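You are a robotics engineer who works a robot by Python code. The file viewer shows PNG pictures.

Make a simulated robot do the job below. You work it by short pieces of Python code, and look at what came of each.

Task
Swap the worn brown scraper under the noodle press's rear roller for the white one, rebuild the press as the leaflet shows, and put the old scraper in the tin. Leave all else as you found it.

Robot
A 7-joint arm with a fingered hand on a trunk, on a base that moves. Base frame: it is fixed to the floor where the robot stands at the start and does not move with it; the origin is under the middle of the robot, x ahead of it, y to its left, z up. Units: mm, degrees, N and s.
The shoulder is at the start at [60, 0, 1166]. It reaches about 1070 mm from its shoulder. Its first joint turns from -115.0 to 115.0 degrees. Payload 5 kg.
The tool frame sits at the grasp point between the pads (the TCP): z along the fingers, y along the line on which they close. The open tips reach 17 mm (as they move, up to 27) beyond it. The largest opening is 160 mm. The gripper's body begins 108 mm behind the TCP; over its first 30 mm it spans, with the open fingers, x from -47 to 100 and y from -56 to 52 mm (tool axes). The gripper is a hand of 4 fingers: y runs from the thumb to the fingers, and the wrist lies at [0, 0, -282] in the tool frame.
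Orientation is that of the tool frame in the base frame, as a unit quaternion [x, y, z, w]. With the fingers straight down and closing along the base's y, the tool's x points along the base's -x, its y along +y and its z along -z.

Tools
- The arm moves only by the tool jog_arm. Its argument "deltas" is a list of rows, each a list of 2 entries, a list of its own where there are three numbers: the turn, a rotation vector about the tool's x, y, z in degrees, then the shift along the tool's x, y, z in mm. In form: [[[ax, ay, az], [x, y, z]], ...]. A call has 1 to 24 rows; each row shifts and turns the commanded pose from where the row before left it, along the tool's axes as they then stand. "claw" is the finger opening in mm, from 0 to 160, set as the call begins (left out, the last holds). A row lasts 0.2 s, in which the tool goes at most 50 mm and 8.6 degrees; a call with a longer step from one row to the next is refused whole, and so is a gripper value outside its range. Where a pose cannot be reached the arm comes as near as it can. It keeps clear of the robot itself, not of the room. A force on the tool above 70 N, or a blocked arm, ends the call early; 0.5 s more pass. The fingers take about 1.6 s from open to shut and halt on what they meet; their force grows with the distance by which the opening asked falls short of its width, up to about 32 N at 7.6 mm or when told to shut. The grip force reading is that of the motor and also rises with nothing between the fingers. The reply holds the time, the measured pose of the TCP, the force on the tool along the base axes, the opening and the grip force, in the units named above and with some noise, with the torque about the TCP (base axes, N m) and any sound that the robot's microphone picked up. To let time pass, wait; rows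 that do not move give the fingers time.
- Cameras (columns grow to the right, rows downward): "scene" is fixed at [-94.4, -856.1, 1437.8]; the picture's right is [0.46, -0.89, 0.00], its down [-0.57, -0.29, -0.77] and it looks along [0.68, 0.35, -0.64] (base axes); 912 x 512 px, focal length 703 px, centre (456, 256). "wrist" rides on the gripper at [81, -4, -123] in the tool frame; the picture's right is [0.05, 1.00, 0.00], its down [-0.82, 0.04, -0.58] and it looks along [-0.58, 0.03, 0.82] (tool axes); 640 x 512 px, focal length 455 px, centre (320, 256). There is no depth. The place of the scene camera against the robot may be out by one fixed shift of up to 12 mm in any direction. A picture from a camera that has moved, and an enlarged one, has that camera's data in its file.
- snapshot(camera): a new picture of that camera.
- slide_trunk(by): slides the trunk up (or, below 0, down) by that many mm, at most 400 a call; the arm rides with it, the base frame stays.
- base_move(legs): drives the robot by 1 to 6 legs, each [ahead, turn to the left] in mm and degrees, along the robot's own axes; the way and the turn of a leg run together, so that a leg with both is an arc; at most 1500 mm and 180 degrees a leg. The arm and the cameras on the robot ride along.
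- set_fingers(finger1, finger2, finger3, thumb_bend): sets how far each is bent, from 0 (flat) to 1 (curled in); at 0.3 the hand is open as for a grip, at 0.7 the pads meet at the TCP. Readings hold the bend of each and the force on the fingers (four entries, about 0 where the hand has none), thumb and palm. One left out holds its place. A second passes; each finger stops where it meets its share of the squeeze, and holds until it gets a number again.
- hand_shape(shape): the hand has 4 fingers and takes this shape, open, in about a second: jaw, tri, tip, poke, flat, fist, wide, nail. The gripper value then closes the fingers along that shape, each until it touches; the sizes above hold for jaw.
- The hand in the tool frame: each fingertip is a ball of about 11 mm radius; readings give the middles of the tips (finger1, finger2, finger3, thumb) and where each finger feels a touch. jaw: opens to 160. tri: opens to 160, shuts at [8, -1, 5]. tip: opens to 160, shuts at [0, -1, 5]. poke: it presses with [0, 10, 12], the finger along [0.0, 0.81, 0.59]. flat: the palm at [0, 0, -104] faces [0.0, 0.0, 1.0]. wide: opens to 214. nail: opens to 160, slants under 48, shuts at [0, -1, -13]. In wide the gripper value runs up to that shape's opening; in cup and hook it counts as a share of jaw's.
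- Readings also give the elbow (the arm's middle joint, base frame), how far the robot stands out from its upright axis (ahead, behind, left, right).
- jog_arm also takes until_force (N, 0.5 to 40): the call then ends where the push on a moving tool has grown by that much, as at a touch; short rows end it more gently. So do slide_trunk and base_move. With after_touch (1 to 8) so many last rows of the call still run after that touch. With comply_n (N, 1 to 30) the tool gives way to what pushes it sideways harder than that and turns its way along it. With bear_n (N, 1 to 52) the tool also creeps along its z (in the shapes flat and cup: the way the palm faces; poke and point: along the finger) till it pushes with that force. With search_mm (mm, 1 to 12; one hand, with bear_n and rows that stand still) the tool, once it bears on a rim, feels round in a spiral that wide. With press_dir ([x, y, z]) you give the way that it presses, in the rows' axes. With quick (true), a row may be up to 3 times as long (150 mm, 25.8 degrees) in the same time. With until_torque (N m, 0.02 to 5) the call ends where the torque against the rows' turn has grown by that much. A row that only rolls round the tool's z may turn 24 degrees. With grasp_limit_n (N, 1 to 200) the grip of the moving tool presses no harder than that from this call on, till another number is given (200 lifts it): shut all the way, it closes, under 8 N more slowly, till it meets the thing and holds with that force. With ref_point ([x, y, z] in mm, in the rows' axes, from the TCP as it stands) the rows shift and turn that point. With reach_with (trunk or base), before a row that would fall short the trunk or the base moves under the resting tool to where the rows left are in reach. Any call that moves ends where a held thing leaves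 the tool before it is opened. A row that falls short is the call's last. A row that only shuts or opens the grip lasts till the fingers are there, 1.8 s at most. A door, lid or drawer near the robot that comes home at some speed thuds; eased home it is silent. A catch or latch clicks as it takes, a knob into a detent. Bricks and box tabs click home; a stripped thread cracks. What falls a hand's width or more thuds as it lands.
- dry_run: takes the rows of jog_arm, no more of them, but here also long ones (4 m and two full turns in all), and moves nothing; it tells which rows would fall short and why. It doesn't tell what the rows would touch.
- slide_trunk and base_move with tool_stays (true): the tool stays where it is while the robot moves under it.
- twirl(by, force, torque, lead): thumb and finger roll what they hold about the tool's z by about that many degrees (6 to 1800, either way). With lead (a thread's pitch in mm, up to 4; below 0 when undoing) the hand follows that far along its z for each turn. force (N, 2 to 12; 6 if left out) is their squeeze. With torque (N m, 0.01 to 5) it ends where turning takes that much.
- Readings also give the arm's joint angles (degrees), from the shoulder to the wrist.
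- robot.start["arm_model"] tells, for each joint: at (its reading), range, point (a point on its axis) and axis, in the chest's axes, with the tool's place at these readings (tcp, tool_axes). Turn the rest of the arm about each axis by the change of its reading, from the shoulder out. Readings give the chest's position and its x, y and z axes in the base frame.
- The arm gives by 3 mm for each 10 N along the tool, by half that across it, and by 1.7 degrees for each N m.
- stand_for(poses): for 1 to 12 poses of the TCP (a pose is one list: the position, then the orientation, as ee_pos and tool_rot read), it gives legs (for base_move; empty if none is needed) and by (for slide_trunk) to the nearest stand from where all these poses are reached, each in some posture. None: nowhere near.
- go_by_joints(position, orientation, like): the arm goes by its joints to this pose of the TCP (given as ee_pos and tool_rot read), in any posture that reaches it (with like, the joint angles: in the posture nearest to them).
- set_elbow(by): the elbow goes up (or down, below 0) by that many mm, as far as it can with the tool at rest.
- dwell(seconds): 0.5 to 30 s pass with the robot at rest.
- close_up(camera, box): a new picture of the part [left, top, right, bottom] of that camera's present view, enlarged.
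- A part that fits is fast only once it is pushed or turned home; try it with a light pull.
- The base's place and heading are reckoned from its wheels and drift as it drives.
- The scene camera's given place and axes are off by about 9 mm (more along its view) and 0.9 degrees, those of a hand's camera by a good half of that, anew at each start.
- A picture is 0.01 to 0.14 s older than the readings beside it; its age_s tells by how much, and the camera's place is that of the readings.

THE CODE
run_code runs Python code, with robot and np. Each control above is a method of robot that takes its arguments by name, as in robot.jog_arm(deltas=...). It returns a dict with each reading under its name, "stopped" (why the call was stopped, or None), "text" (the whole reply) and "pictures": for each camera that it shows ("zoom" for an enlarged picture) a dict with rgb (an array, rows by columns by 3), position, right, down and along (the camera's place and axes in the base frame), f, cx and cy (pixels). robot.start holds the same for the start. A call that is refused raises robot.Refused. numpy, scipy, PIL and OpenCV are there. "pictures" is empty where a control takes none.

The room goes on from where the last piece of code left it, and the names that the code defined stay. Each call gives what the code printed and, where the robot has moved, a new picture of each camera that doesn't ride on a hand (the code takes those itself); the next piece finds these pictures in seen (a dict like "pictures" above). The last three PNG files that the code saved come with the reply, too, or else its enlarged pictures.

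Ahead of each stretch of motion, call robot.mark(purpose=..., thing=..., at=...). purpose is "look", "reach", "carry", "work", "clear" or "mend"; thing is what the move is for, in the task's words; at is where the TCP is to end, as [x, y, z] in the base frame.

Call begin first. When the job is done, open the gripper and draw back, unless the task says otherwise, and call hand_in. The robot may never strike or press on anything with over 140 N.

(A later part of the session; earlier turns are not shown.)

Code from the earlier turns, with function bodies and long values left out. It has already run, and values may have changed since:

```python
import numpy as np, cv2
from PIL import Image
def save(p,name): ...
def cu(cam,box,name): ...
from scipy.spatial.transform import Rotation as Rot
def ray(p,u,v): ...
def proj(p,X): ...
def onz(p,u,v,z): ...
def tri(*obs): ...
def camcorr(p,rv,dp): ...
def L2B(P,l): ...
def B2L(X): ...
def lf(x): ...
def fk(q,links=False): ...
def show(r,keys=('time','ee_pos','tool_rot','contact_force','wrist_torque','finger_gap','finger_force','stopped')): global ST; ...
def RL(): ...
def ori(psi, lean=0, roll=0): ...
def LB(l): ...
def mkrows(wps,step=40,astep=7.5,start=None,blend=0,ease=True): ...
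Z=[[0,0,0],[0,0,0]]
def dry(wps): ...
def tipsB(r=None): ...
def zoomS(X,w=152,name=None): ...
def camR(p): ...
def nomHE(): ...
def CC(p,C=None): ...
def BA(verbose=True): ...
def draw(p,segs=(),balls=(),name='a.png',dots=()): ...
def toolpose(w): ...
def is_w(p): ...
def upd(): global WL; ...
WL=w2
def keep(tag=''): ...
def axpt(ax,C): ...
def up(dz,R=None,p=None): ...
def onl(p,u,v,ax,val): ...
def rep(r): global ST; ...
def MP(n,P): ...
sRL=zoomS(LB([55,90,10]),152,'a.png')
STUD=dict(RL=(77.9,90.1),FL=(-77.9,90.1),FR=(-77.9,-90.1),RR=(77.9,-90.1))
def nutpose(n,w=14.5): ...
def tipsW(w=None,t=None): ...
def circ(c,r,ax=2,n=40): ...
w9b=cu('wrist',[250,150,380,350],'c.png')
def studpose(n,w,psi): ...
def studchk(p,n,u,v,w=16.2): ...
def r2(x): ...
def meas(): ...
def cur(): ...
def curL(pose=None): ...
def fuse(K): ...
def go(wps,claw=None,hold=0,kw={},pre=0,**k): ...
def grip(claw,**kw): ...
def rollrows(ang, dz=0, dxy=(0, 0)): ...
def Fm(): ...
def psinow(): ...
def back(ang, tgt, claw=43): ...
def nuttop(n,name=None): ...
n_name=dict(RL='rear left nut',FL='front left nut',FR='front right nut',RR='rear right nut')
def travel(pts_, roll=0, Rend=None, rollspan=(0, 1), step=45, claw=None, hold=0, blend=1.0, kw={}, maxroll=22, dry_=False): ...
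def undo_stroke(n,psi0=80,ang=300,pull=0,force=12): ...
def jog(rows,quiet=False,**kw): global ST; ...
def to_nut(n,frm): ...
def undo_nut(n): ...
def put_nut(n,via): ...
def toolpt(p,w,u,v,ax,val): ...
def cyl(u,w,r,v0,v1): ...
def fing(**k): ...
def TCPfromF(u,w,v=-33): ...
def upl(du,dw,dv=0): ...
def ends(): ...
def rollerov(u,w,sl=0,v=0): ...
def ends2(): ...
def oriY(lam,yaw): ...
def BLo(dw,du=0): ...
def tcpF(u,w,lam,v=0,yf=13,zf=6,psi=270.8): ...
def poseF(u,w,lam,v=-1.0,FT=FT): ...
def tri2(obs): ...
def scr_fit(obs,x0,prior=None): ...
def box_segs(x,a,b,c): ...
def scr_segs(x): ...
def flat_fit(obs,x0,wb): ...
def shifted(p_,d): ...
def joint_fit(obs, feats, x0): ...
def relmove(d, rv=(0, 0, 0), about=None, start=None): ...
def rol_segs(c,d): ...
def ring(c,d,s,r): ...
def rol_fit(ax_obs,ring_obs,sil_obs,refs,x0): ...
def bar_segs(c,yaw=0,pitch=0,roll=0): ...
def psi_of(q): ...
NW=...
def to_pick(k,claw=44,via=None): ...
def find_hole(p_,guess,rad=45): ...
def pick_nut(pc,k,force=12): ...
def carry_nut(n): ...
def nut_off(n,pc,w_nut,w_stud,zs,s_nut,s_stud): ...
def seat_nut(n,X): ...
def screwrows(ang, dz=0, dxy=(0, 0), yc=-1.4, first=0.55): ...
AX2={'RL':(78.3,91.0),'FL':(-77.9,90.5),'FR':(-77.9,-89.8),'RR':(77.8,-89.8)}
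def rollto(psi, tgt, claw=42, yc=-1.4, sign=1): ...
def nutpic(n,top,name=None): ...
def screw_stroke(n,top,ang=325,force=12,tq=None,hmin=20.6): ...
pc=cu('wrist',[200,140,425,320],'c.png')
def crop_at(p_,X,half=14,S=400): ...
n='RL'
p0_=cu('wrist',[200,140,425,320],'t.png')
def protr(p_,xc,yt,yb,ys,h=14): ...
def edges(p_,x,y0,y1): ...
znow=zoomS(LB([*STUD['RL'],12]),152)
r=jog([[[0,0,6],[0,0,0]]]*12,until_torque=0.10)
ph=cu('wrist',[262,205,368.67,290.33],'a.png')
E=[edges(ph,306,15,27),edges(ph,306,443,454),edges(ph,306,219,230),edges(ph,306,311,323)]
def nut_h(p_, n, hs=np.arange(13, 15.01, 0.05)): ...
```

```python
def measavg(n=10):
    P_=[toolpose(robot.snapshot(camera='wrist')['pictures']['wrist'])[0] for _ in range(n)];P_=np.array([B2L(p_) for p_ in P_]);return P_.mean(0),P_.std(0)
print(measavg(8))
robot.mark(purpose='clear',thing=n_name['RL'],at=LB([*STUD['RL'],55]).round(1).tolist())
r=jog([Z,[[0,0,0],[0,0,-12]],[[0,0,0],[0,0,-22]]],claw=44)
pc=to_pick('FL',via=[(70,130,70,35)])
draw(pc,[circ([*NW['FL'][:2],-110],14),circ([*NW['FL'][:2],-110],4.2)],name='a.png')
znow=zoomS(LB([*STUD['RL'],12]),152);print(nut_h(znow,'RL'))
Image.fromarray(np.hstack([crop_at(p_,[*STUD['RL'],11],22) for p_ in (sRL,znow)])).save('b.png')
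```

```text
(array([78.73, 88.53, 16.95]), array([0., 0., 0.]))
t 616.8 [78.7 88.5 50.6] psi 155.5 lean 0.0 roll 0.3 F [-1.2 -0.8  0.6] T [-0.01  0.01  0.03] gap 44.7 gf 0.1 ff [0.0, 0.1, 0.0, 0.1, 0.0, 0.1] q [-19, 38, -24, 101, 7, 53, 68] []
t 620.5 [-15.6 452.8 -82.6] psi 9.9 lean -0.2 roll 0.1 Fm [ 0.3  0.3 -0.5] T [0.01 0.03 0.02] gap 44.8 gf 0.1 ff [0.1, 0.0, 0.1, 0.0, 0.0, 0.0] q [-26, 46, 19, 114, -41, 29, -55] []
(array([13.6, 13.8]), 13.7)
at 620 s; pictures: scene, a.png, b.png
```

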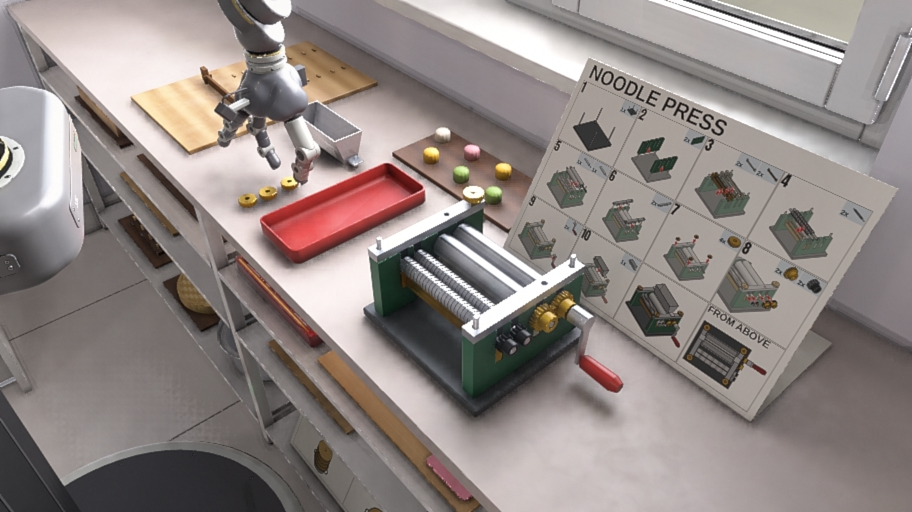

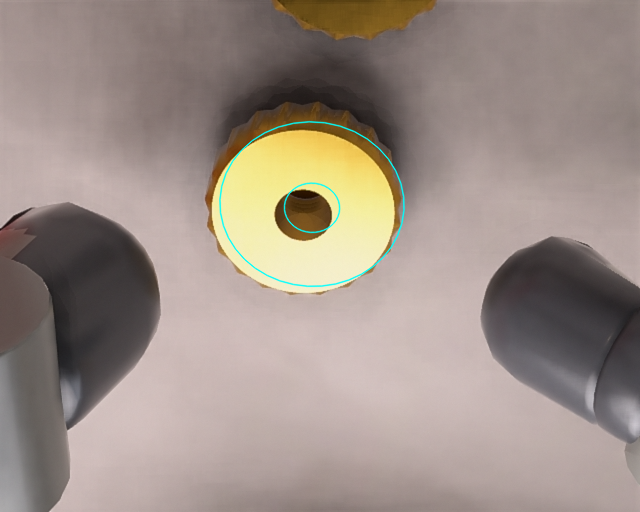

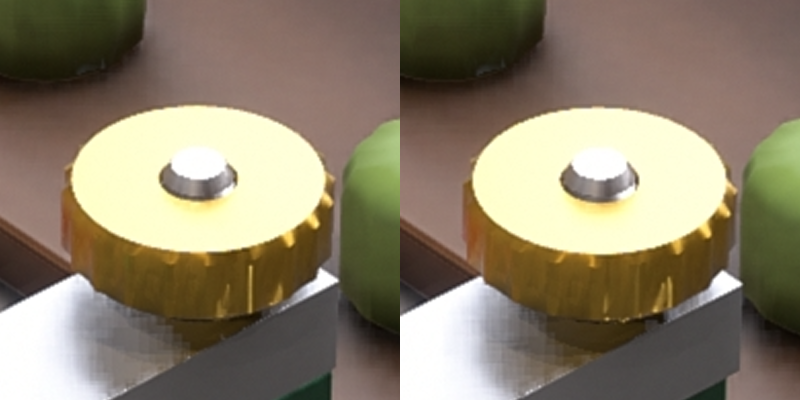

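```python
pg=pick_nut(pc,'FL')
def carry_nut(n,psi=345):
    su,sv=STUD[n];p=B2L(cur()[0]);R=ori(psi);off=RL().inv().apply(R.apply([0,1.6,0]))
    robot.mark(purpose='carry',thing=n_name[n],at=LB([su,sv,23]).round(1).tolist())
    a,b=su+off[0],sv+off[1]
    pts=[(p[0],p[1],-60,25),(p[0]*0.85+a*0.15,p[1]-70,45,55),(a,b+50,72,70),(a,b,62,30)]
    r=travel(pts,roll=psi-370,rollspan=(1,3),Rend=R,hold=3,kw=dict(quick=True))
    pc=cu('wrist',[200,110,425,290],'a.png')
    draw(pc,[circ([*STUD[n],16.2],2.6)],name='a.png')
    return pc,zoomS(LB([*STUD[n],34]),130,'b.png')
if ST['finger_gap']>20: pc,zs=carry_nut('FL')
```

```text
hole px [302.8 214.5] 2315 nut [ -15.6  448.9 -110. ] shift [-0.2 -2.6]
t 621.3 [ -15.9  448.4 -101.1] psi 9.9 lean -0.2 roll 0.1 F [-1.  -0.5 -0.5] T [0.04 0.02 0.  ] gap 44.8 gf 0.1 ff [0.0, 0.0, 0.1, 0.1, 0.0, 0.0] q [-27, 48, 18, 113, -41, 27, -54] []
t 622.4 [ -16.   448.  -105.2] psi 9.8 lean -0.2 roll 0.1 F [-0.3  0.5  2.3] T [0.03 0.02 0.03] gap 43.4 gf 0.0 ff [0.0, 1.8, 0.1, 0.1, 0.0, 0.0] q [-27, 49, 17, 113, -41, 27, -53] ['touch: [-, [3.5, 31.1, 19.1], -, -]', "stopped in row 3: the force on the tool changed by as much as was asked; the commanded pose now lies on the row's line, as far along as the tool got"]
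t 623.5 [ -16.3  448.1 -104.9] psi 9.8 lean -0.2 roll 0.2 Fm [-0.2  0.5  1.7] T [-0.02  0.01 -0.02] gap 24.5 gf 10.8 ff [0.1, 2.1, 0.0, 0.0, 2.4, 0.0] q [-27, 49, 17, 113, -41, 27, -53] ['touch: [-, [-0.7, 15.4, 10.1], -, [2.6, -21.4, 11.9]]']
t 624.4 [ -16.2  447.7 -105.6] psi 9.8 lean -0.2 roll 0.0 Fm [ 0.1 -0.4  0.7] T [-0.04  0.02 -0.02] gap 25.5 gf 11.4 ff [0.1, 9.8, 0.0, 0.0, 10.9, 0.0] q [-27, 49, 17, 113, -41, 27, -53] ['touch: [-, [-0.9, 12.7, 5.7], -, [1.5, -16.8, 5.4]]']
[0.0, 20.2, 5.7] [0.6, -23.9, 4.6] [None, [-0.9, 12.7, 5.7], None, [1.5, -16.8, 5.4]]
t 627.4 [-76.8  92.3  61.7] psi 345.0 lean 0.1 roll 0.1 Fm [ 0.  -0.5 -0.4] T [ 0.03  0.01 -0.03] gap 25.4 gf 11.5 ff [0.0, 9.8, 0.0, 0.1, 9.8, 0.0] q [25, 20, 22, 128, -23, 39, -96] ['touch: [-, [-1.2, 12.6, 6.2], -, [1.6, -15.2, 4.1]]']
at 627 s; pictures: scene, a.png, b.png
```

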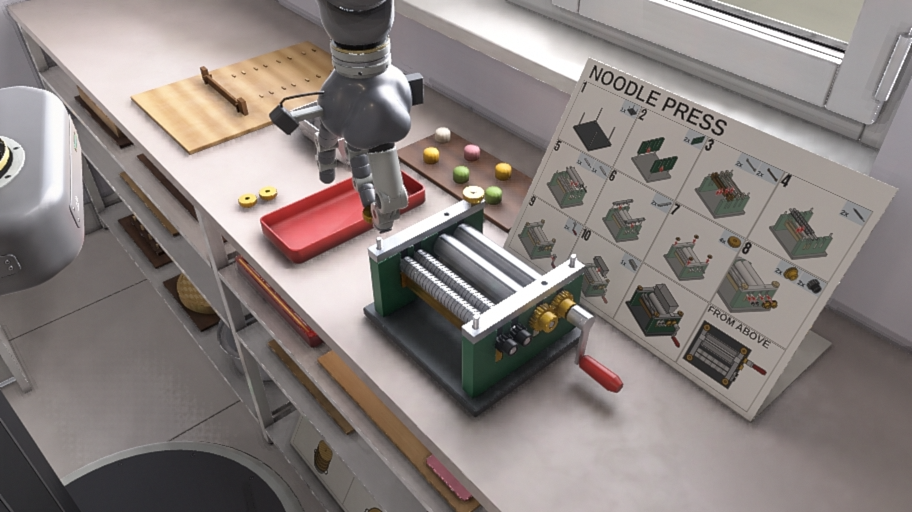

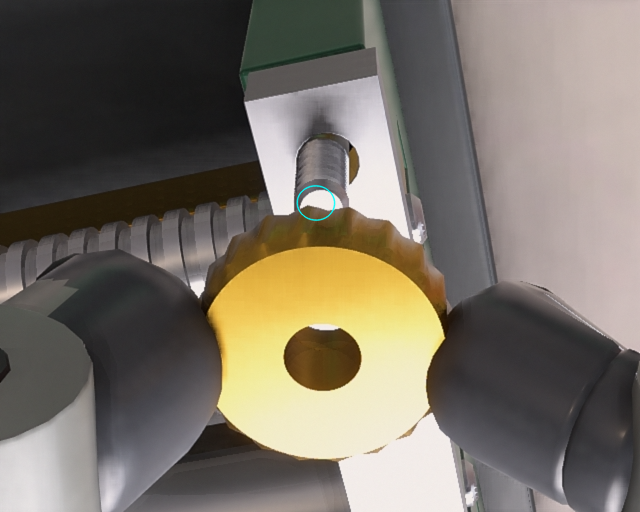

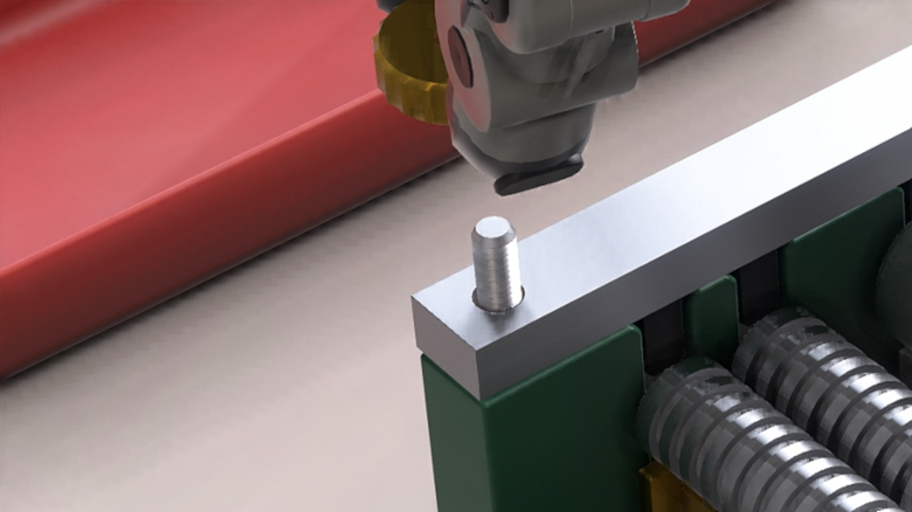

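```python
def nut_off_w(n,pc,xc,yt,yb,hole,stud):
    # nut's pose in the hand from its top face's outline, against the stud's tip in the same picture
    S=np.r_[STUD[n],16.2];dw=onl(pc,*stud,2,16.2)-S;T=B2L(toolpose(WL)[0]);h=T[2]-4.4
    X=onl(pc,*hole,2,h)-dw-S*[1,1,0]
    L=np.linalg.norm(onl(pc,xc,yt,2,h)-onl(pc,xc,yb,2,h));tilt=np.degrees((L/27.55-1)/np.tan(np.radians(32.5)))
    xv=RL().inv().apply(cur()[1].apply([1,0,0]));Xb=X-xv*13*np.sin(np.radians(tilt))
    print('stud err',dw[:2].round(1),'top',X.round(1),'L',round(L,2),'tilt',round(tilt,1),'bottom',Xb[:2].round(1),'TCP',T.round(1))
    return Xb,T-dw
X,T0=nut_off_w('FL',pc,322,246.5,459.5,(322.5,357.5),(319,207))
```

```text
stud err [0.8 0.3] top [-0.8  1.3 57.2] L 28.29 tilt 2.4 bottom [-0.2  1.2] TCP [-76.2  92.7  61.6]
at 627 s; pictures: none, as the robot has not moved
```

```python
def slide_on(n,X,back_ang=45,yc=-1.3):
    T1=B2L(meas()[0]);tgt=T1+np.array([-X[0],-X[1],33.0-X[2]])
    go([relmove([-X[0],-X[1],33.0-X[2]])],step=8,ease=False)
    e=0.5*(tgt-B2L(meas()[0]));print('low hover residual',(2*e).round(1))
    R=cur()[1];rows=[];c=np.array([0,yc,0.])
    for i in range(8):
        a=0 if i<2 else -back_ang/6;Q=Rot.from_rotvec([0,0,np.radians(a)]);d=RL().apply([e[0] if i==0 else 0,e[1] if i==0 else 0,-1.2 if i==0 else -2.2])
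        rows.append([[0,0,a],(c-Q.apply(c)+R.inv().apply(d)).round(3).tolist()]);R=R*Q
    r=jog(rows,until_force=5)
    h=B2L(meas()[0])[2]-4.4;print('h',round(h,1));nutpic(n,h,'b.png')
    return r,cu('wrist',[200,140,425,320],'c.png')
r,pc=slide_on('FL',X)
```

```text
t 628.7 [-77.8  91.1  37.9] psi 345.0 lean 0.1 roll 0.1 F [ 0.5 -0.2 -1. ] T [ 0.01  0.   -0.02] gap 25.5 gf 12.4 ff [0.1, 9.7, 0.0, 0.1, 9.8, 0.0] q [24, 24, 20, 128, -25, 36, -93] ['touch: [-, [-1.0, 14.2, 6.0], -, [0.5, -14.5, 4.3]]']
low hover residual [ 1.2  0.  -0.4]
t 630.7 [-76.9  92.   22.1] psi 29.9 lean 0.3 roll 0.1 F [0.7 2.8 2.5] T [ 0.02  0.01 -0.12] gap 24.1 gf 12.5 ff [0.1, 10.4, 0.0, 0.0, 8.7, 0.1] q [31, 27, 29, 128, -36, 35, -128] ['touch: [-, [-0.3, 14.3, 6.0], -, [-1.2, -14.2, 4.1]]']
h 17.7
at 631 s; pictures: scene, t.png, b.png, c.png
```

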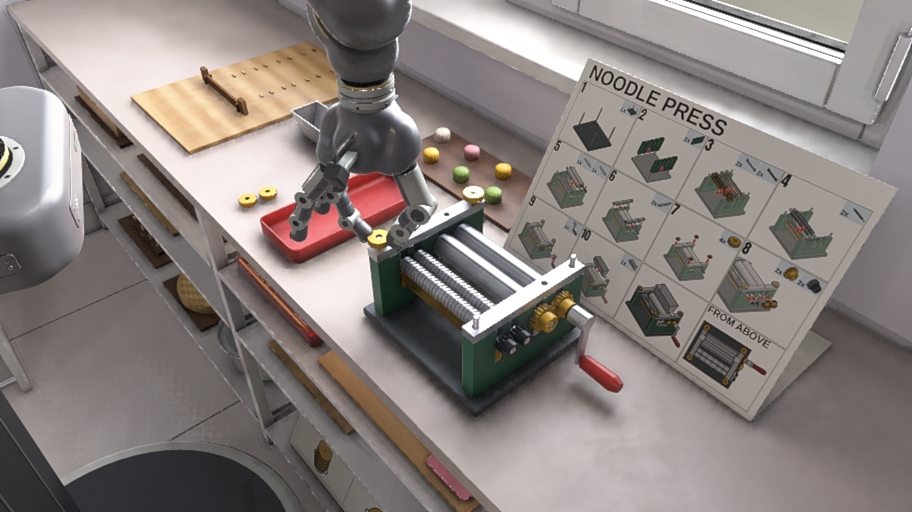

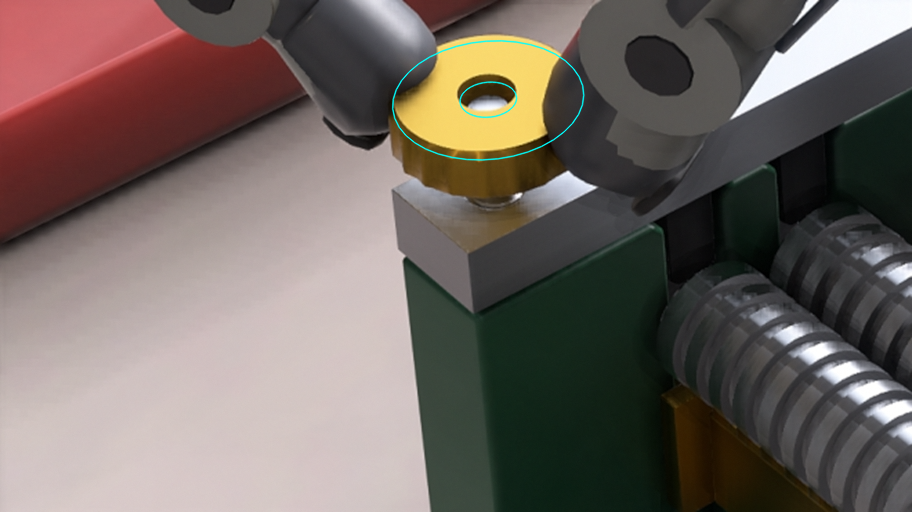

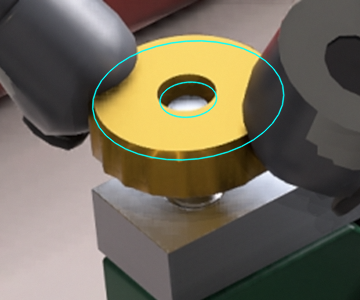

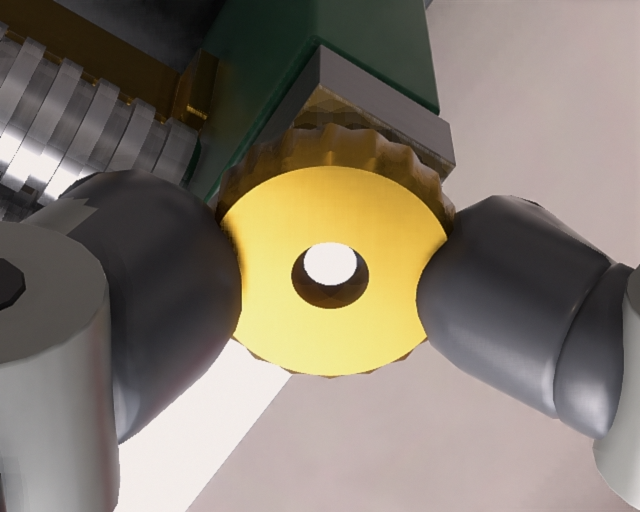

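```python
def nut_now(n,lo=13,hi=20.5):
    z=zoomS(LB([*STUD[n],12]),152);return nut_h(z,n,np.arange(lo,hi,0.05)),crop_at(z,[*STUD[n],11],24,300)
def first_stroke(n,end=35):
    F=Fm();robot.mark(purpose='work',thing=n_name[n],at=LB([*STUD[n],17]).round(1).tolist())
    ang=(psinow()-end)%360;ang=ang if ang>200 else ang+360
    r=jog(screwrows(ang,dxy=np.clip(F[:2]*0.2,-0.6,0.6),yc=-1.0),bear_n=2.5);return r
def screw_stroke(n,top,ang=355,force=12,tq=None,hmin=20.6,start=30):
    h0=max(top+3.2,hmin)
    rollto(start,[*AX2[n],h0]) if abs((start-psinow()+180)%360-180)>20 else rollfull(start,[*AX2[n],h0])
    a=curL()[0];kw=dict(until_torque=tq) if tq else {}
    t0=ST['time'];r=jog([Z]+screwrows(ang,dz=-0.3 if top>17 else 0,first=0.35),claw=0,grasp_limit_n=force,quiet=True,**kw)
    print(n,'t',t0,r['time'],'start',a,'end',*curL(),'F',Fm().round(1),'Tz',r['wrist_torque'][2],'gap',r['finger_gap'],r['finger forces'],'q7',r['joint angles'][6],[l for l in r['text'].split('\n') if 'sound' in l or 'hear' in l or 'stop' in l or 'short' in l])
    return r
def rollfull(psi,tgt,claw=42,yc=-1.4):
    ang=360+((psi-psinow()+180)%360-180);Rn=ori(psi);T=np.array(tgt,float)-RL().inv().apply(Rn.apply([0,yc,0]));d=T-B2L(cur()[0])
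    rows=rollrows(ang,dz=d[2],dxy=d[:2])
    R=cur()[1]*Rot.from_rotvec([0,0,np.radians(-ang)]);e=np.degrees((R.inv()*Rn).as_rotvec())
    if np.abs(e[:2]).max()>0.25: rows.append([[float(e[0]),float(e[1]),0],[0,0,0]])
    return jog([Z]+rows,claw=claw,quiet=True)
n='FL';ims=[]
r=first_stroke(n);h,im=nut_now(n);print(h);ims.append(im)
Image.fromarray(np.hstack(ims)).save('a.png');pc=cu('wrist',[200,140,425,320],'c.png')
```

```text
t 636.2 [-77.3  90.6  21.6] psi 34.6 lean 0.1 roll 0.1 F [-1.6 -0.   3. ] T [-0.01 -0.    0.01] gap 24.2 gf 12.2 ff [0.0, 10.0, 0.0, 0.0, 9.6, 0.0] q [-45, 40, -58, 128, 42, 49, 153] ['touch: [-, [0.0, 14.4, 6.3], -, [1.0, -14.0, 4.2]]']
(array([17.85, 18.  ]), 17.93)
at 636 s; pictures: scene, a.png, c.png
```

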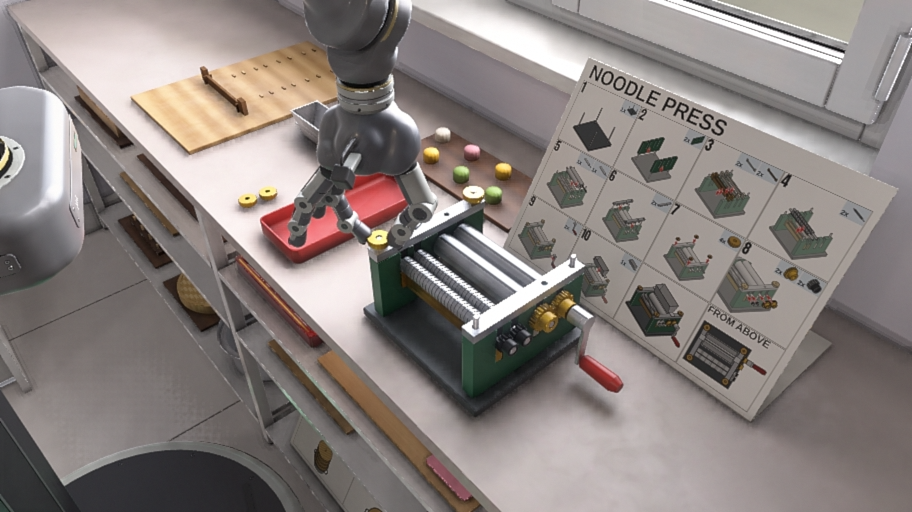

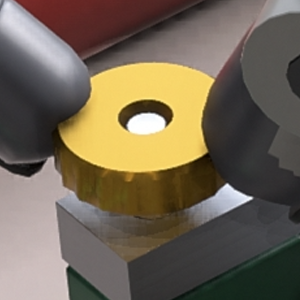

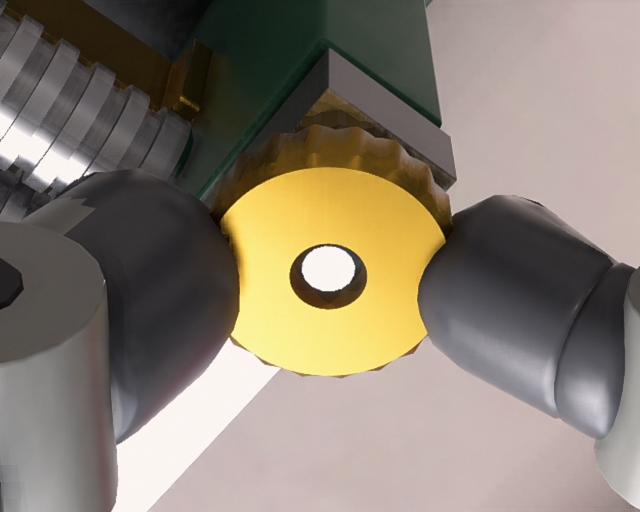

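```python
def run_down(n,top,k=3):
    ims=[]
    for i in range(k):
        r=screw_stroke(n,top,ang=355);(e,h),im=nut_now(n);print('  top',e,h);ims.append(im)
        if r['stopped'] or abs(h-(top-1.23))>0.45: print('unexpected');top=h;break
        top=h
    Image.fromarray(np.hstack(ims)).save('a.png');return top
top=run_down('FL',17.93)
```

```text
FL t 641.1 645.7 start [-78.2  94.8  21.2] end [-78.   92.6  19.9] psi 35.0 lean 0.0 roll 0.2 F [-0.9 -4.6 -0.2] Tz 0.01 gap 23.9 [0.0, 9.5, 0.0, 0.1, 12.1, 0.0] q7 152.5 []
  top [16.65 16.75] 16.7
FL t 651.5 656.2 start [-78.2  93.   21. ] end [-78.4  91.9  20.4] psi 34.8 lean 0.1 roll 0.1 F [ 1.1 -2.4 -0.7] Tz 0.05 gap 24.0 [0.0, 8.8, 0.0, 0.0, 11.7, 0.0] q7 152.6 []
  top [15.4  15.55] 15.48
FL t 661.1 666.0 start [-78.   93.   20.5] end [-78.   92.1  20.3] psi 34.7 lean -0.1 roll -0.2 F [ 0.7 -3.9  0. ] Tz 0.01 gap 24.7 [0.1, 8.0, 0.1, 0.1, 10.8, 0.0] q7 152.9 []
  top [14.15 14.25] 14.2
at 666 s; pictures: scene, a.png
```

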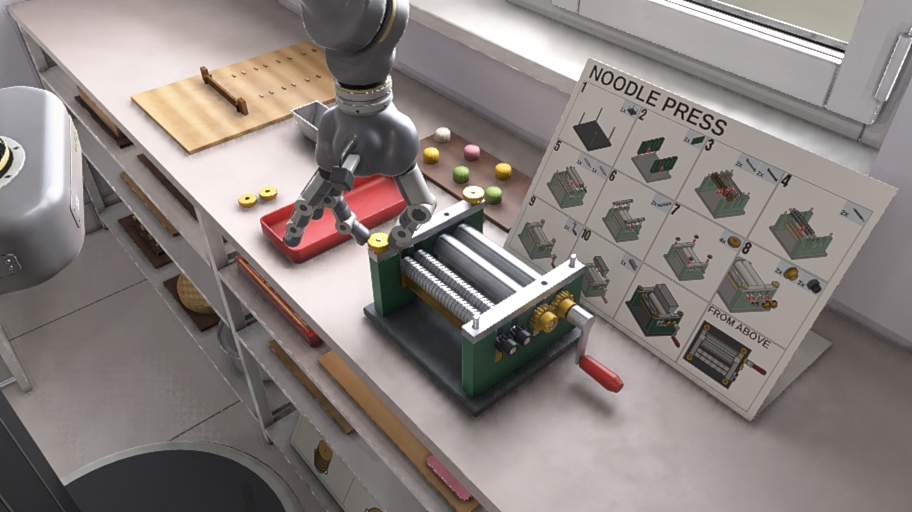

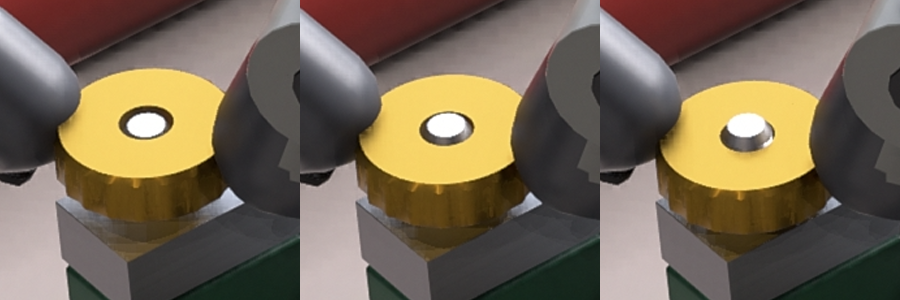

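```python
AX2['FL']=(-77.9,89.8)
def last_stroke(n,start=245,ang=205,force=18,h0=19.7,tq=0.13):
    rollto(start,[*AX2[n],h0]);a=curL()[0]
    k=int(np.ceil(ang/13));c=np.array([0,-1.0,0]);Q=Rot.from_rotvec([0,0,np.radians(ang/k)]);row=[[0,0,ang/k],(c-Q.apply(c)).round(3).tolist()]
    r=jog([Z,Z]+[row]*k,claw=0,grasp_limit_n=force,until_torque=tq);print('start',a,r.get('touch'))
    (e,h),im=nut_now(n);print('  top',e,h);Image.fromarray(im).save('a.png');cu('wrist',[200,140,425,320],'c.png');return r
r=last_stroke('FL')
```

```text
t 675.6 [-78.9  91.7  21.9] psi 40.1 lean 0.1 roll -0.4 F [-0.5  0.3  3. ] T [-0.02  0.    0.09] gap 24.7 gf 4.9 ff [0.0, 4.4, 0.0, 0.0, 3.8, 0.0] q [-45, 39, -57, 129, 41, 48, 149] ['touch: [-, [-1.6, 13.8, 9.4], -, [1.8, -16.3, 9.8]]', 'stopped in row 18: the torque grew by the amount asked; the commanded pose is now the measured one']
start [-75.8  89.9  20.5] [None, [-1.6, 13.8, 9.4], None, [1.8, -16.3, 9.8]]
  top [13.8  13.95] 13.88
at 676 s; pictures: scene, a.png, c.png
```

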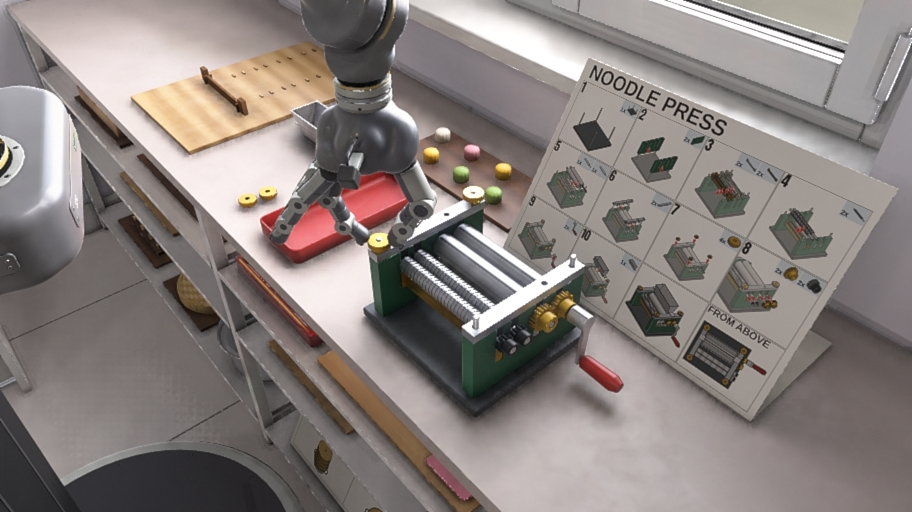

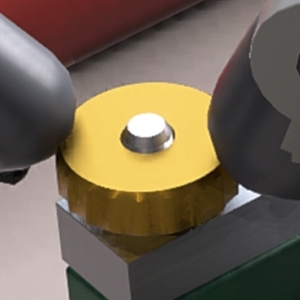

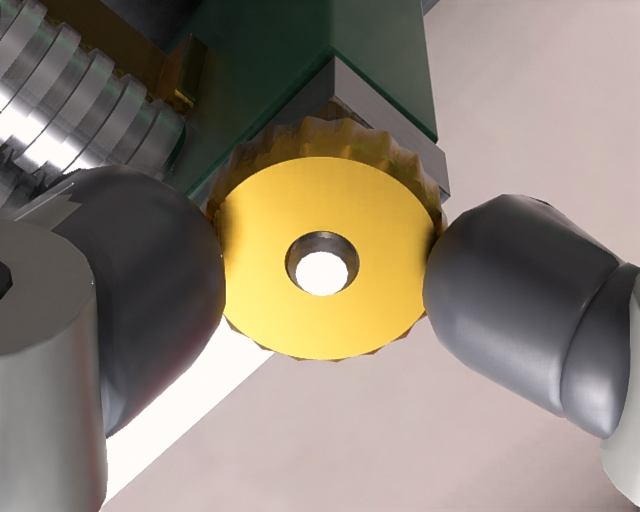

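```python
def tighten(n,h0=16.4,ang=70,force=24,psi=222,tq=0.22):
    rollto(psi,[*AX2[n],20.5]);T=B2L(meas()[0]);want=np.r_[AX2[n],h0]-RL().inv().apply(cur()[1].apply([0,-1.0,0]));d=want-T;d[:2]*=0.6
    go([relmove(d)],step=2.5,ease=False);k=int(np.ceil(ang/8))
    r=jog([Z,Z,Z]+[[[0,0,ang/k],[0,0,0]]]*k,claw=0,grasp_limit_n=force,until_torque=tq);print(r.get('touch'));return r
r=tighten('FL');pc=cu('wrist',[200,140,425,320],'c.png')
E=[edges(pc,322,165,205),edges(pc,322,380,415)];print(E)
```

```text
t 679.9 [-74.7  88.2  15. ] psi 222.1 lean 0.2 roll 0.2 F [-0.3 -0.  -0.3] T [ 0.    0.02 -0.02] gap 42.5 gf 0.0 ff [0.0, 0.1, 0.0, 0.0, 0.0, 0.0] q [-4, 26, -11, 128, 2, 31, 8] []
t 682.9 [-76.2  88.1  15.7] psi 199.2 lean -0.1 roll -0.0 F [-0.4 -1.4  0.6] T [-0.04 -0.04  0.06] gap 22.1 gf 24.0 ff [0.1, 20.5, 0.0, 0.0, 18.9, 0.0] q [-9, 26, -16, 128, 8, 31, 26] ['touch: [-, [-1.1, 11.0, 4.0], -, [1.2, -16.4, 2.6]]', 'stopped in row 8: the torque grew by the amount asked; the commanded pose is now the measured one']
[None, [-1.1, 11.0, 4.0], None, [1.2, -16.4, 2.6]]
[np.float64(194.83073785687802), np.float64(398.3036998972251)]
at 683 s; pictures: scene, c.png
```

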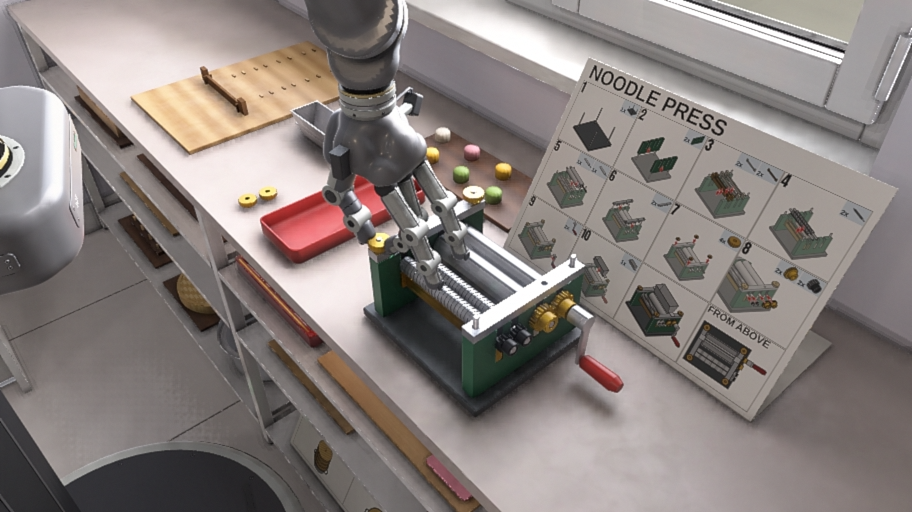

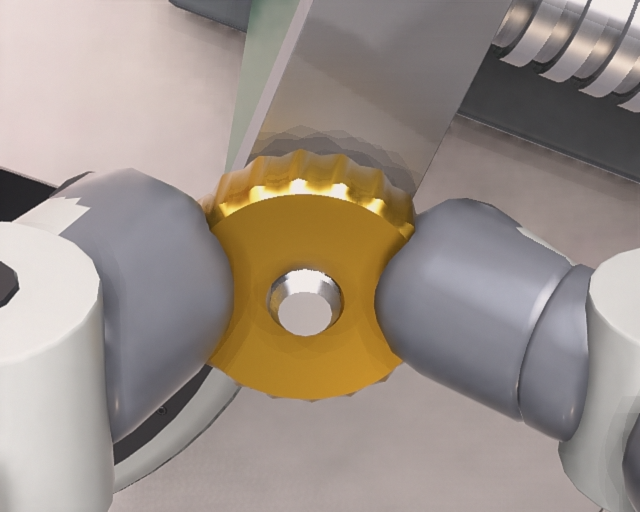

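```python
print('start heights',{nm:nut_h(globals()[nm],'FL') for nm in ('sA','s3z','s4z') if 0<proj(CC(globals()[nm]),LB([*STUD['FL'],14]))[1]<512})
print(nut_now('FL')[0])
r=jog([[[0,0,6],[0,0,0]]]*6,until_torque=0.2);print(r.get('touch'))
(e,h),im=nut_now('FL');print(e,h);Image.fromarray(im).save('a.png')
```

```text
start heights {'sA': (array([14.15, 14.3 ]), 14.23), 's3z': (array([13., 13.]), 13.0), 's4z': (array([13., 13.]), 13.0)}
(array([13.75, 13.9 ]), 13.83)
t 683.8 [-76.   87.4  16.2] psi 191.6 lean -0.1 roll -0.0 F [ 0.9 -0.8 -0.5] T [-0.01 -0.05  0.14] gap 21.7 gf 23.8 ff [0.1, 20.6, 0.0, 0.0, 19.4, 0.0] q [-11, 26, -18, 128, 10, 32, 32] ['touch: [-, [-0.5, 10.6, 4.5], -, [1.0, -16.7, 3.1]]', 'stopped in row 3: the torque grew by the amount asked; the commanded pose is now the measured one']
[None, [-0.5, 10.6, 4.5], None, [1.0, -16.7, 3.1]]
[13.75 13.85] 13.8
at 684 s; pictures: scene, a.png
```

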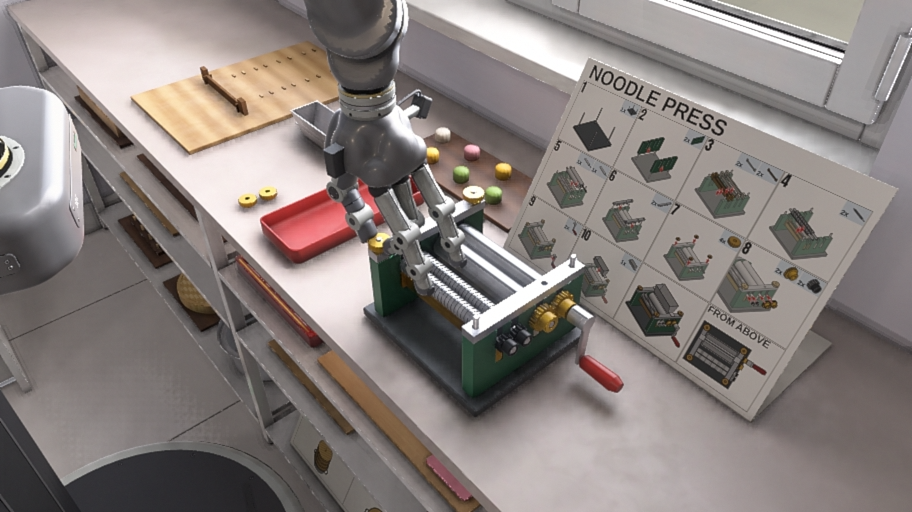

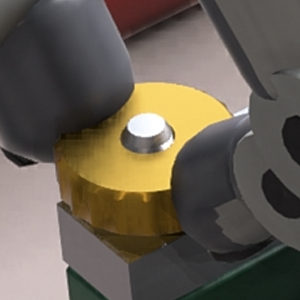

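```python
robot.mark(purpose='clear',thing=n_name['FL'],at=LB([*STUD['FL'],55]).round(1).tolist())
r=jog([Z,[[0,0,0],[0,0,-12]],[[0,0,0],[0,0,-22]]],claw=44,quiet=True)
pc=to_pick('FR',via=[(-76,130,68,35)])
draw(pc,[circ([*NW['FR'][:2],-110],14),circ([*NW['FR'][:2],-110],4.2)],name='c.png')
c,a=find_hole(pc,proj(CC(pc),LB([*NW['FR'][:2],-110])));print(c,a,onl(pc,c[0],c[1],2,-110))
if 1800<a<2800:
    pg=pick_nut(pc,'FR')
    if ST['finger_gap']>20: pc,zs=carry_nut('FR')
```

```text
t 688.8 [-59.3 448.4 -84. ] psi 9.7 lean 0.0 roll -0.1 Fm [ 0.5 -0.5 -0.4] T [-0.01 -0.01  0.  ] gap 43.5 gf 0.1 ff [0.1, 0.0, 0.0, 0.0, 0.1, 0.0] q [-31, 43, 15, 120, -36, 23, -52] []
[319.47 224.16] 2333 [ -60.32  447.87 -110.  ]
hole px [319.5 224.2] 2333 nut [ -60.3  447.9 -110. ] shift [-1.2  0.8]
t 689.7 [ -58.4  447.7 -101.4] psi 9.6 lean 0.1 roll -0.1 F [ 0.3  0.3 -0.8] T [0.01 0.01 0.03] gap 43.5 gf 0.0 ff [0.0, 0.1, 0.0, 0.0, 0.0, 0.0] q [-32, 45, 13, 120, -37, 21, -51] []
t 690.9 [ -57.5  447.9 -105.3] psi 9.6 lean 0.0 roll -0.1 F [ 0.7 -0.4  1.8] T [ 0.06  0.01 -0.01] gap 43.7 gf 0.0 ff [0.1, 0.9, 0.0, 0.0, 0.1, 0.0] q [-32, 46, 13, 119, -37, 21, -50] ['touch: [-, [-0.3, 32.8, 19.4], -, -]', "stopped in row 3: the force on the tool changed by as much as was asked; the commanded pose now lies on the row's line, as far along as the tool got"]
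t 692.6 [ -57.7  447.9 -105.7] psi 9.7 lean 0.0 roll -0.2 Fm [-0.   0.1  0.5] T [-0.01 -0.01  0.  ] gap 25.3 gf 11.9 ff [0.1, 10.1, 0.0, 0.0, 10.1, 0.1] q [-32, 46, 13, 119, -37, 21, -50] ['touch: [-, [-0.9, 13.7, 5.7], -, [1.1, -15.2, 3.9]]']
[-0.1, 20.8, 6.2] [0.8, -24.6, 3.4] [None, [-0.9, 13.7, 5.7], None, [1.1, -15.2, 3.9]]
t 695.9 [-78.8 -87.5  61.9] psi 344.7 lean 0.1 roll 0.2 Fm [-0.  -0.5 -0.5] T [0.01 0.02 0.  ] gap 25.2 gf 12.4 ff [0.0, 10.1, 0.0, 0.0, 10.0, 0.0] q [37, 30, 15, 111, -24, 48, -120] ['touch: [-, [-0.6, 13.6, 6.3], -, [1.3, -15.3, 4.2]]']
at 696 s; pictures: scene, c.png, a.png, b.png
```

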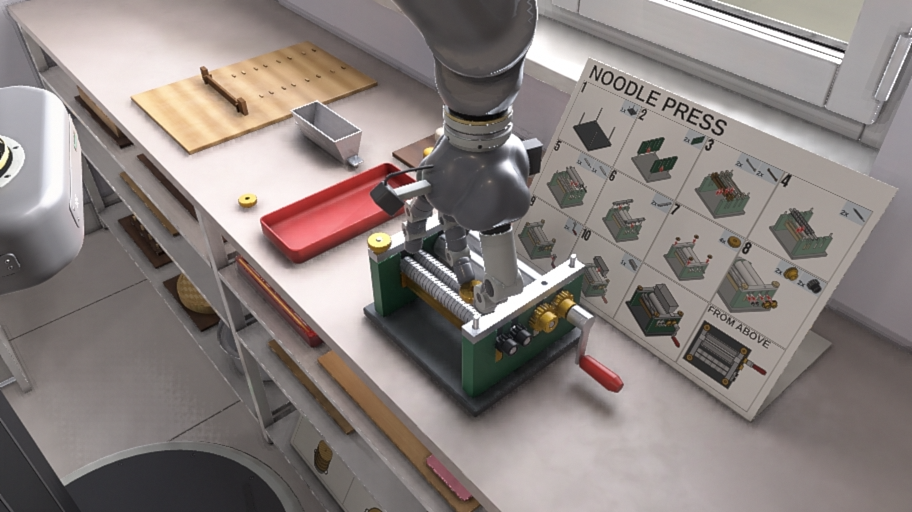

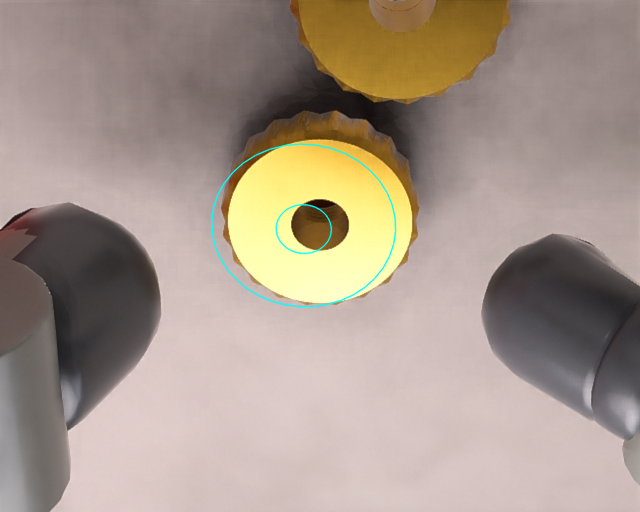

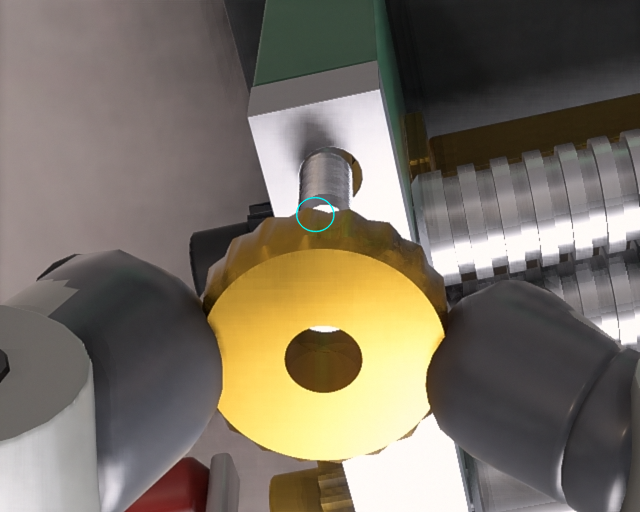

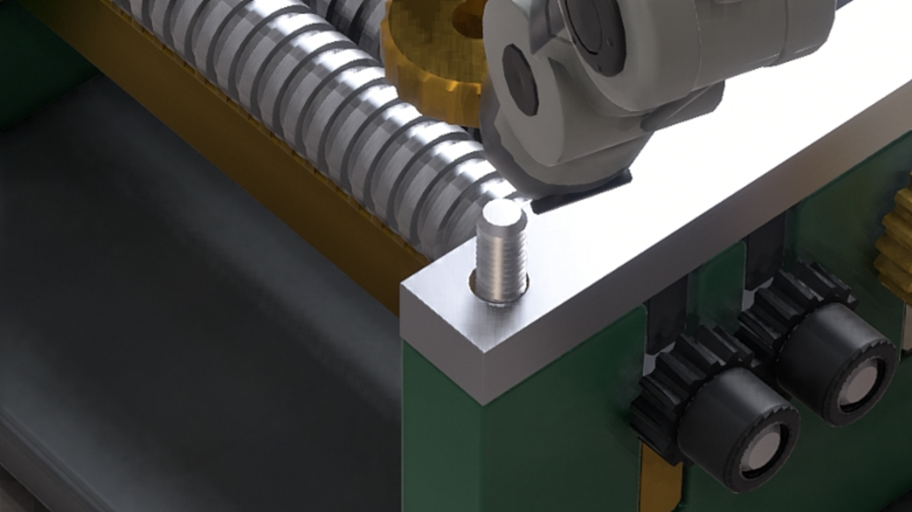

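```python
X,T0=nut_off_w('FR',pc,323,249,460,(323.5,359.5),(324.5,222))
X2=nut_off('FR',pc,(323.5,359.5),(324.5,222),zs,(475,16),(502,213))
print(ST["joints allow a turn about the tool's z of"])
```

```text
stud err [1.5 1.1] top [-2.9  1.2 57.2] L 28.09 tilt 1.8 bottom [-2.6  1. ] TCP [-78.  -87.1  61.6]
stud err scene [-0.4 -0.4] wrist [1.5 1.1] | tri [-4.5  1.5 59.5] [0.09, 0.09] | h 57.3 wrist only [-3.   1.2] scene only [-3.   3.2] | TCP [-78.8 -87.5  61.9]
[360.0, -70.0]
at 696 s; pictures: none, as the robot has not moved
```

```python
n='FR'
r,pc=slide_on(n,np.array([-2.8,1.3,57.6]),back_ang=42)
print(nut_now(n)[0])
```

```text
t 697.2 [-74.4 -90.1  37. ] psi 344.7 lean 0.1 roll 0.2 F [-0.2  0.1 -0.3] T [-0.02 -0.01  0.01] gap 25.2 gf 12.2 ff [0.1, 10.2, 0.0, 0.0, 10.1, 0.0] q [36, 33, 14, 110, -24, 45, -118] ['touch: [-, [-0.7, 12.9, 6.5], -, [0.5, -14.5, 3.9]]']
low hover residual [-1.5  1.3  0.3]
t 699.2 [-75.7 -88.6  22.5] psi 26.8 lean -0.0 roll 0.1 F [2.7 3.1 1.5] T [ 0.04 -0.   -0.12] gap 25.2 gf 11.7 ff [0.0, 11.0, 0.1, 0.0, 9.1, 0.1] q [44, 36, 23, 111, -34, 44, -152] ['touch: [-, [0.7, 14.6, 6.0], -, [0.3, -13.7, 4.0]]']
h 18.1
(array([18.75, 18.95]), 18.85)
at 699 s; pictures: scene, t.png, b.png, c.png
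```

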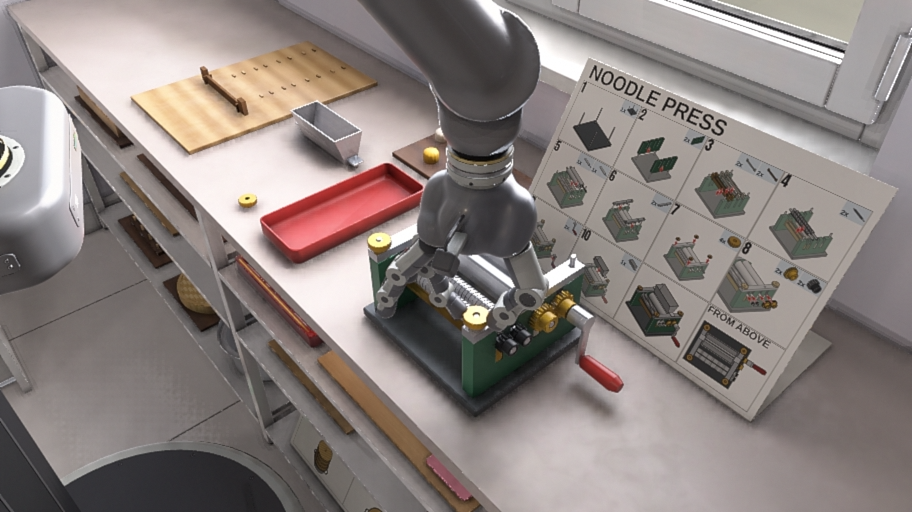

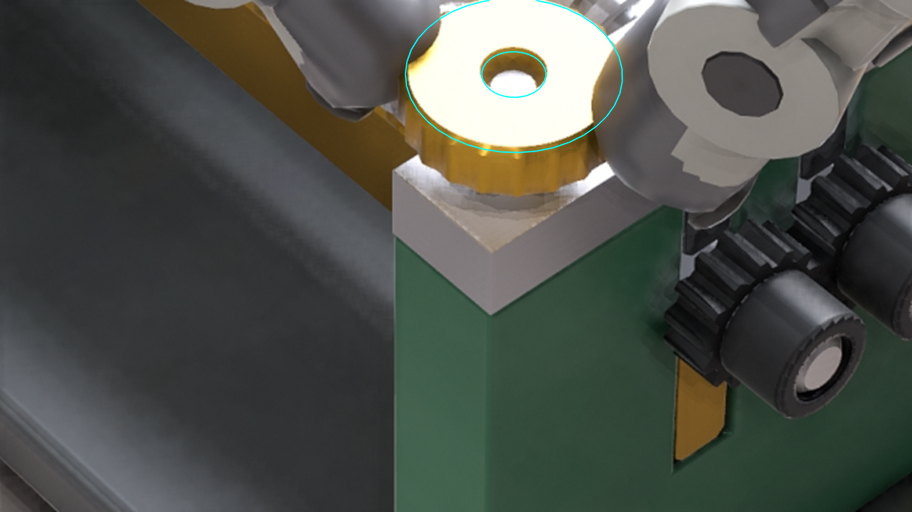

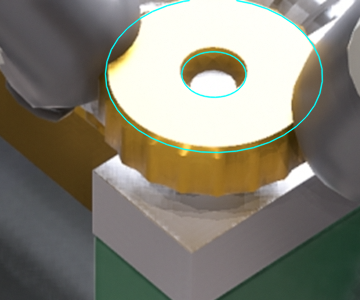

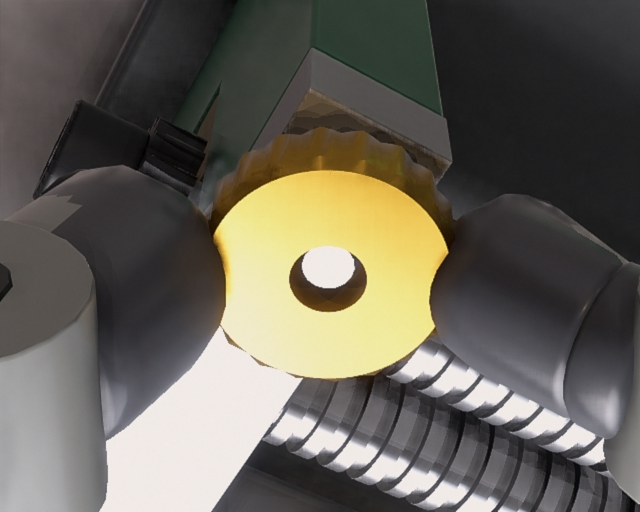

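```python
d=robot.dry_run(deltas=screwrows(370,yc=0));print(d['text'][:200])
def run_down(n,top,k=3,ang=370,start=27):
    ims=[]
    for i in range(k):
        r=screw_stroke(n,top,ang=ang,start=start);(e,h),im=nut_now(n);print('  top',e,h);ims.append(im)
        if r['stopped'] or abs(h-(top-1.25*ang/360))>0.45: print('unexpected');top=h;break
        top=h
    Image.fromarray(np.hstack(ims)).save('a.png');return top
if 'every row is in reach' in d['text']:
    r=first_stroke(n,end=17);(e,h),im=nut_now(n);print(e,h)
    if 17.2<h<18.1:
        AX2['FR']=(-76.8,-89.6);top=run_down(n,h)
```

```text
every row is in reach
fingertips at the last pose, as now bent (base frame): [[369.0, -527.0, 881.0], [391.0, -604.0, 879.0], [429.0, -532.0, 881.0], [386.0, -649.0, 882.0]]
t 704.8 [-76.  -88.4  20.7] psi 16.6 lean -0.3 roll 0.2 F [-1.2  1.2  1.4] T [0.01 0.02 0.02] gap 24.1 gf 11.3 ff [0.1, 11.0, 0.0, 0.0, 10.0, 0.0] q [-24, 57, -64, 111, 45, 68, 146] ['touch: [-, [-1.0, 14.1, 6.4], -, [1.0, -13.5, 3.2]]']
[17.5  17.65] 17.58
FR t 709.7 714.5 start [-77.8 -89.2  19.4] end [-76.9 -88.7  18.9] psi 17.0 lean 0.5 roll 0.0 F [-3.6  1.5 -0.7] Tz 0.05 gap 24.1 [0.0, 11.2, 0.0, 0.0, 8.5, 0.1] q7 146.5 []
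  top [16.2 16.4] 16.3
FR t 719.3 724.9 start [-78.3 -88.7  20.3] end [-77.3 -88.1  19.9] psi 17.6 lean 0.2 roll -0.1 F [ 0.6 -1.4 -2.2] Tz 0.02 gap 23.9 [0.0, 8.7, 0.0, 0.1, 9.4, 0.1] q7 145.8 []
  top [14.95 15.15] 15.05
FR t 730.5 735.5 start [-76.7 -87.8  19.3] end [-76.1 -88.2  19.9] psi 17.1 lean 0.2 roll -0.2 F [-4.3 -2.  -0.6] Tz 0.06 gap 24.6 [0.0, 9.3, 0.0, 0.1, 9.5, 0.0] q7 146.3 []
  top [13.7 13.9] 13.8
at 735 s; pictures: scene, a.png
```

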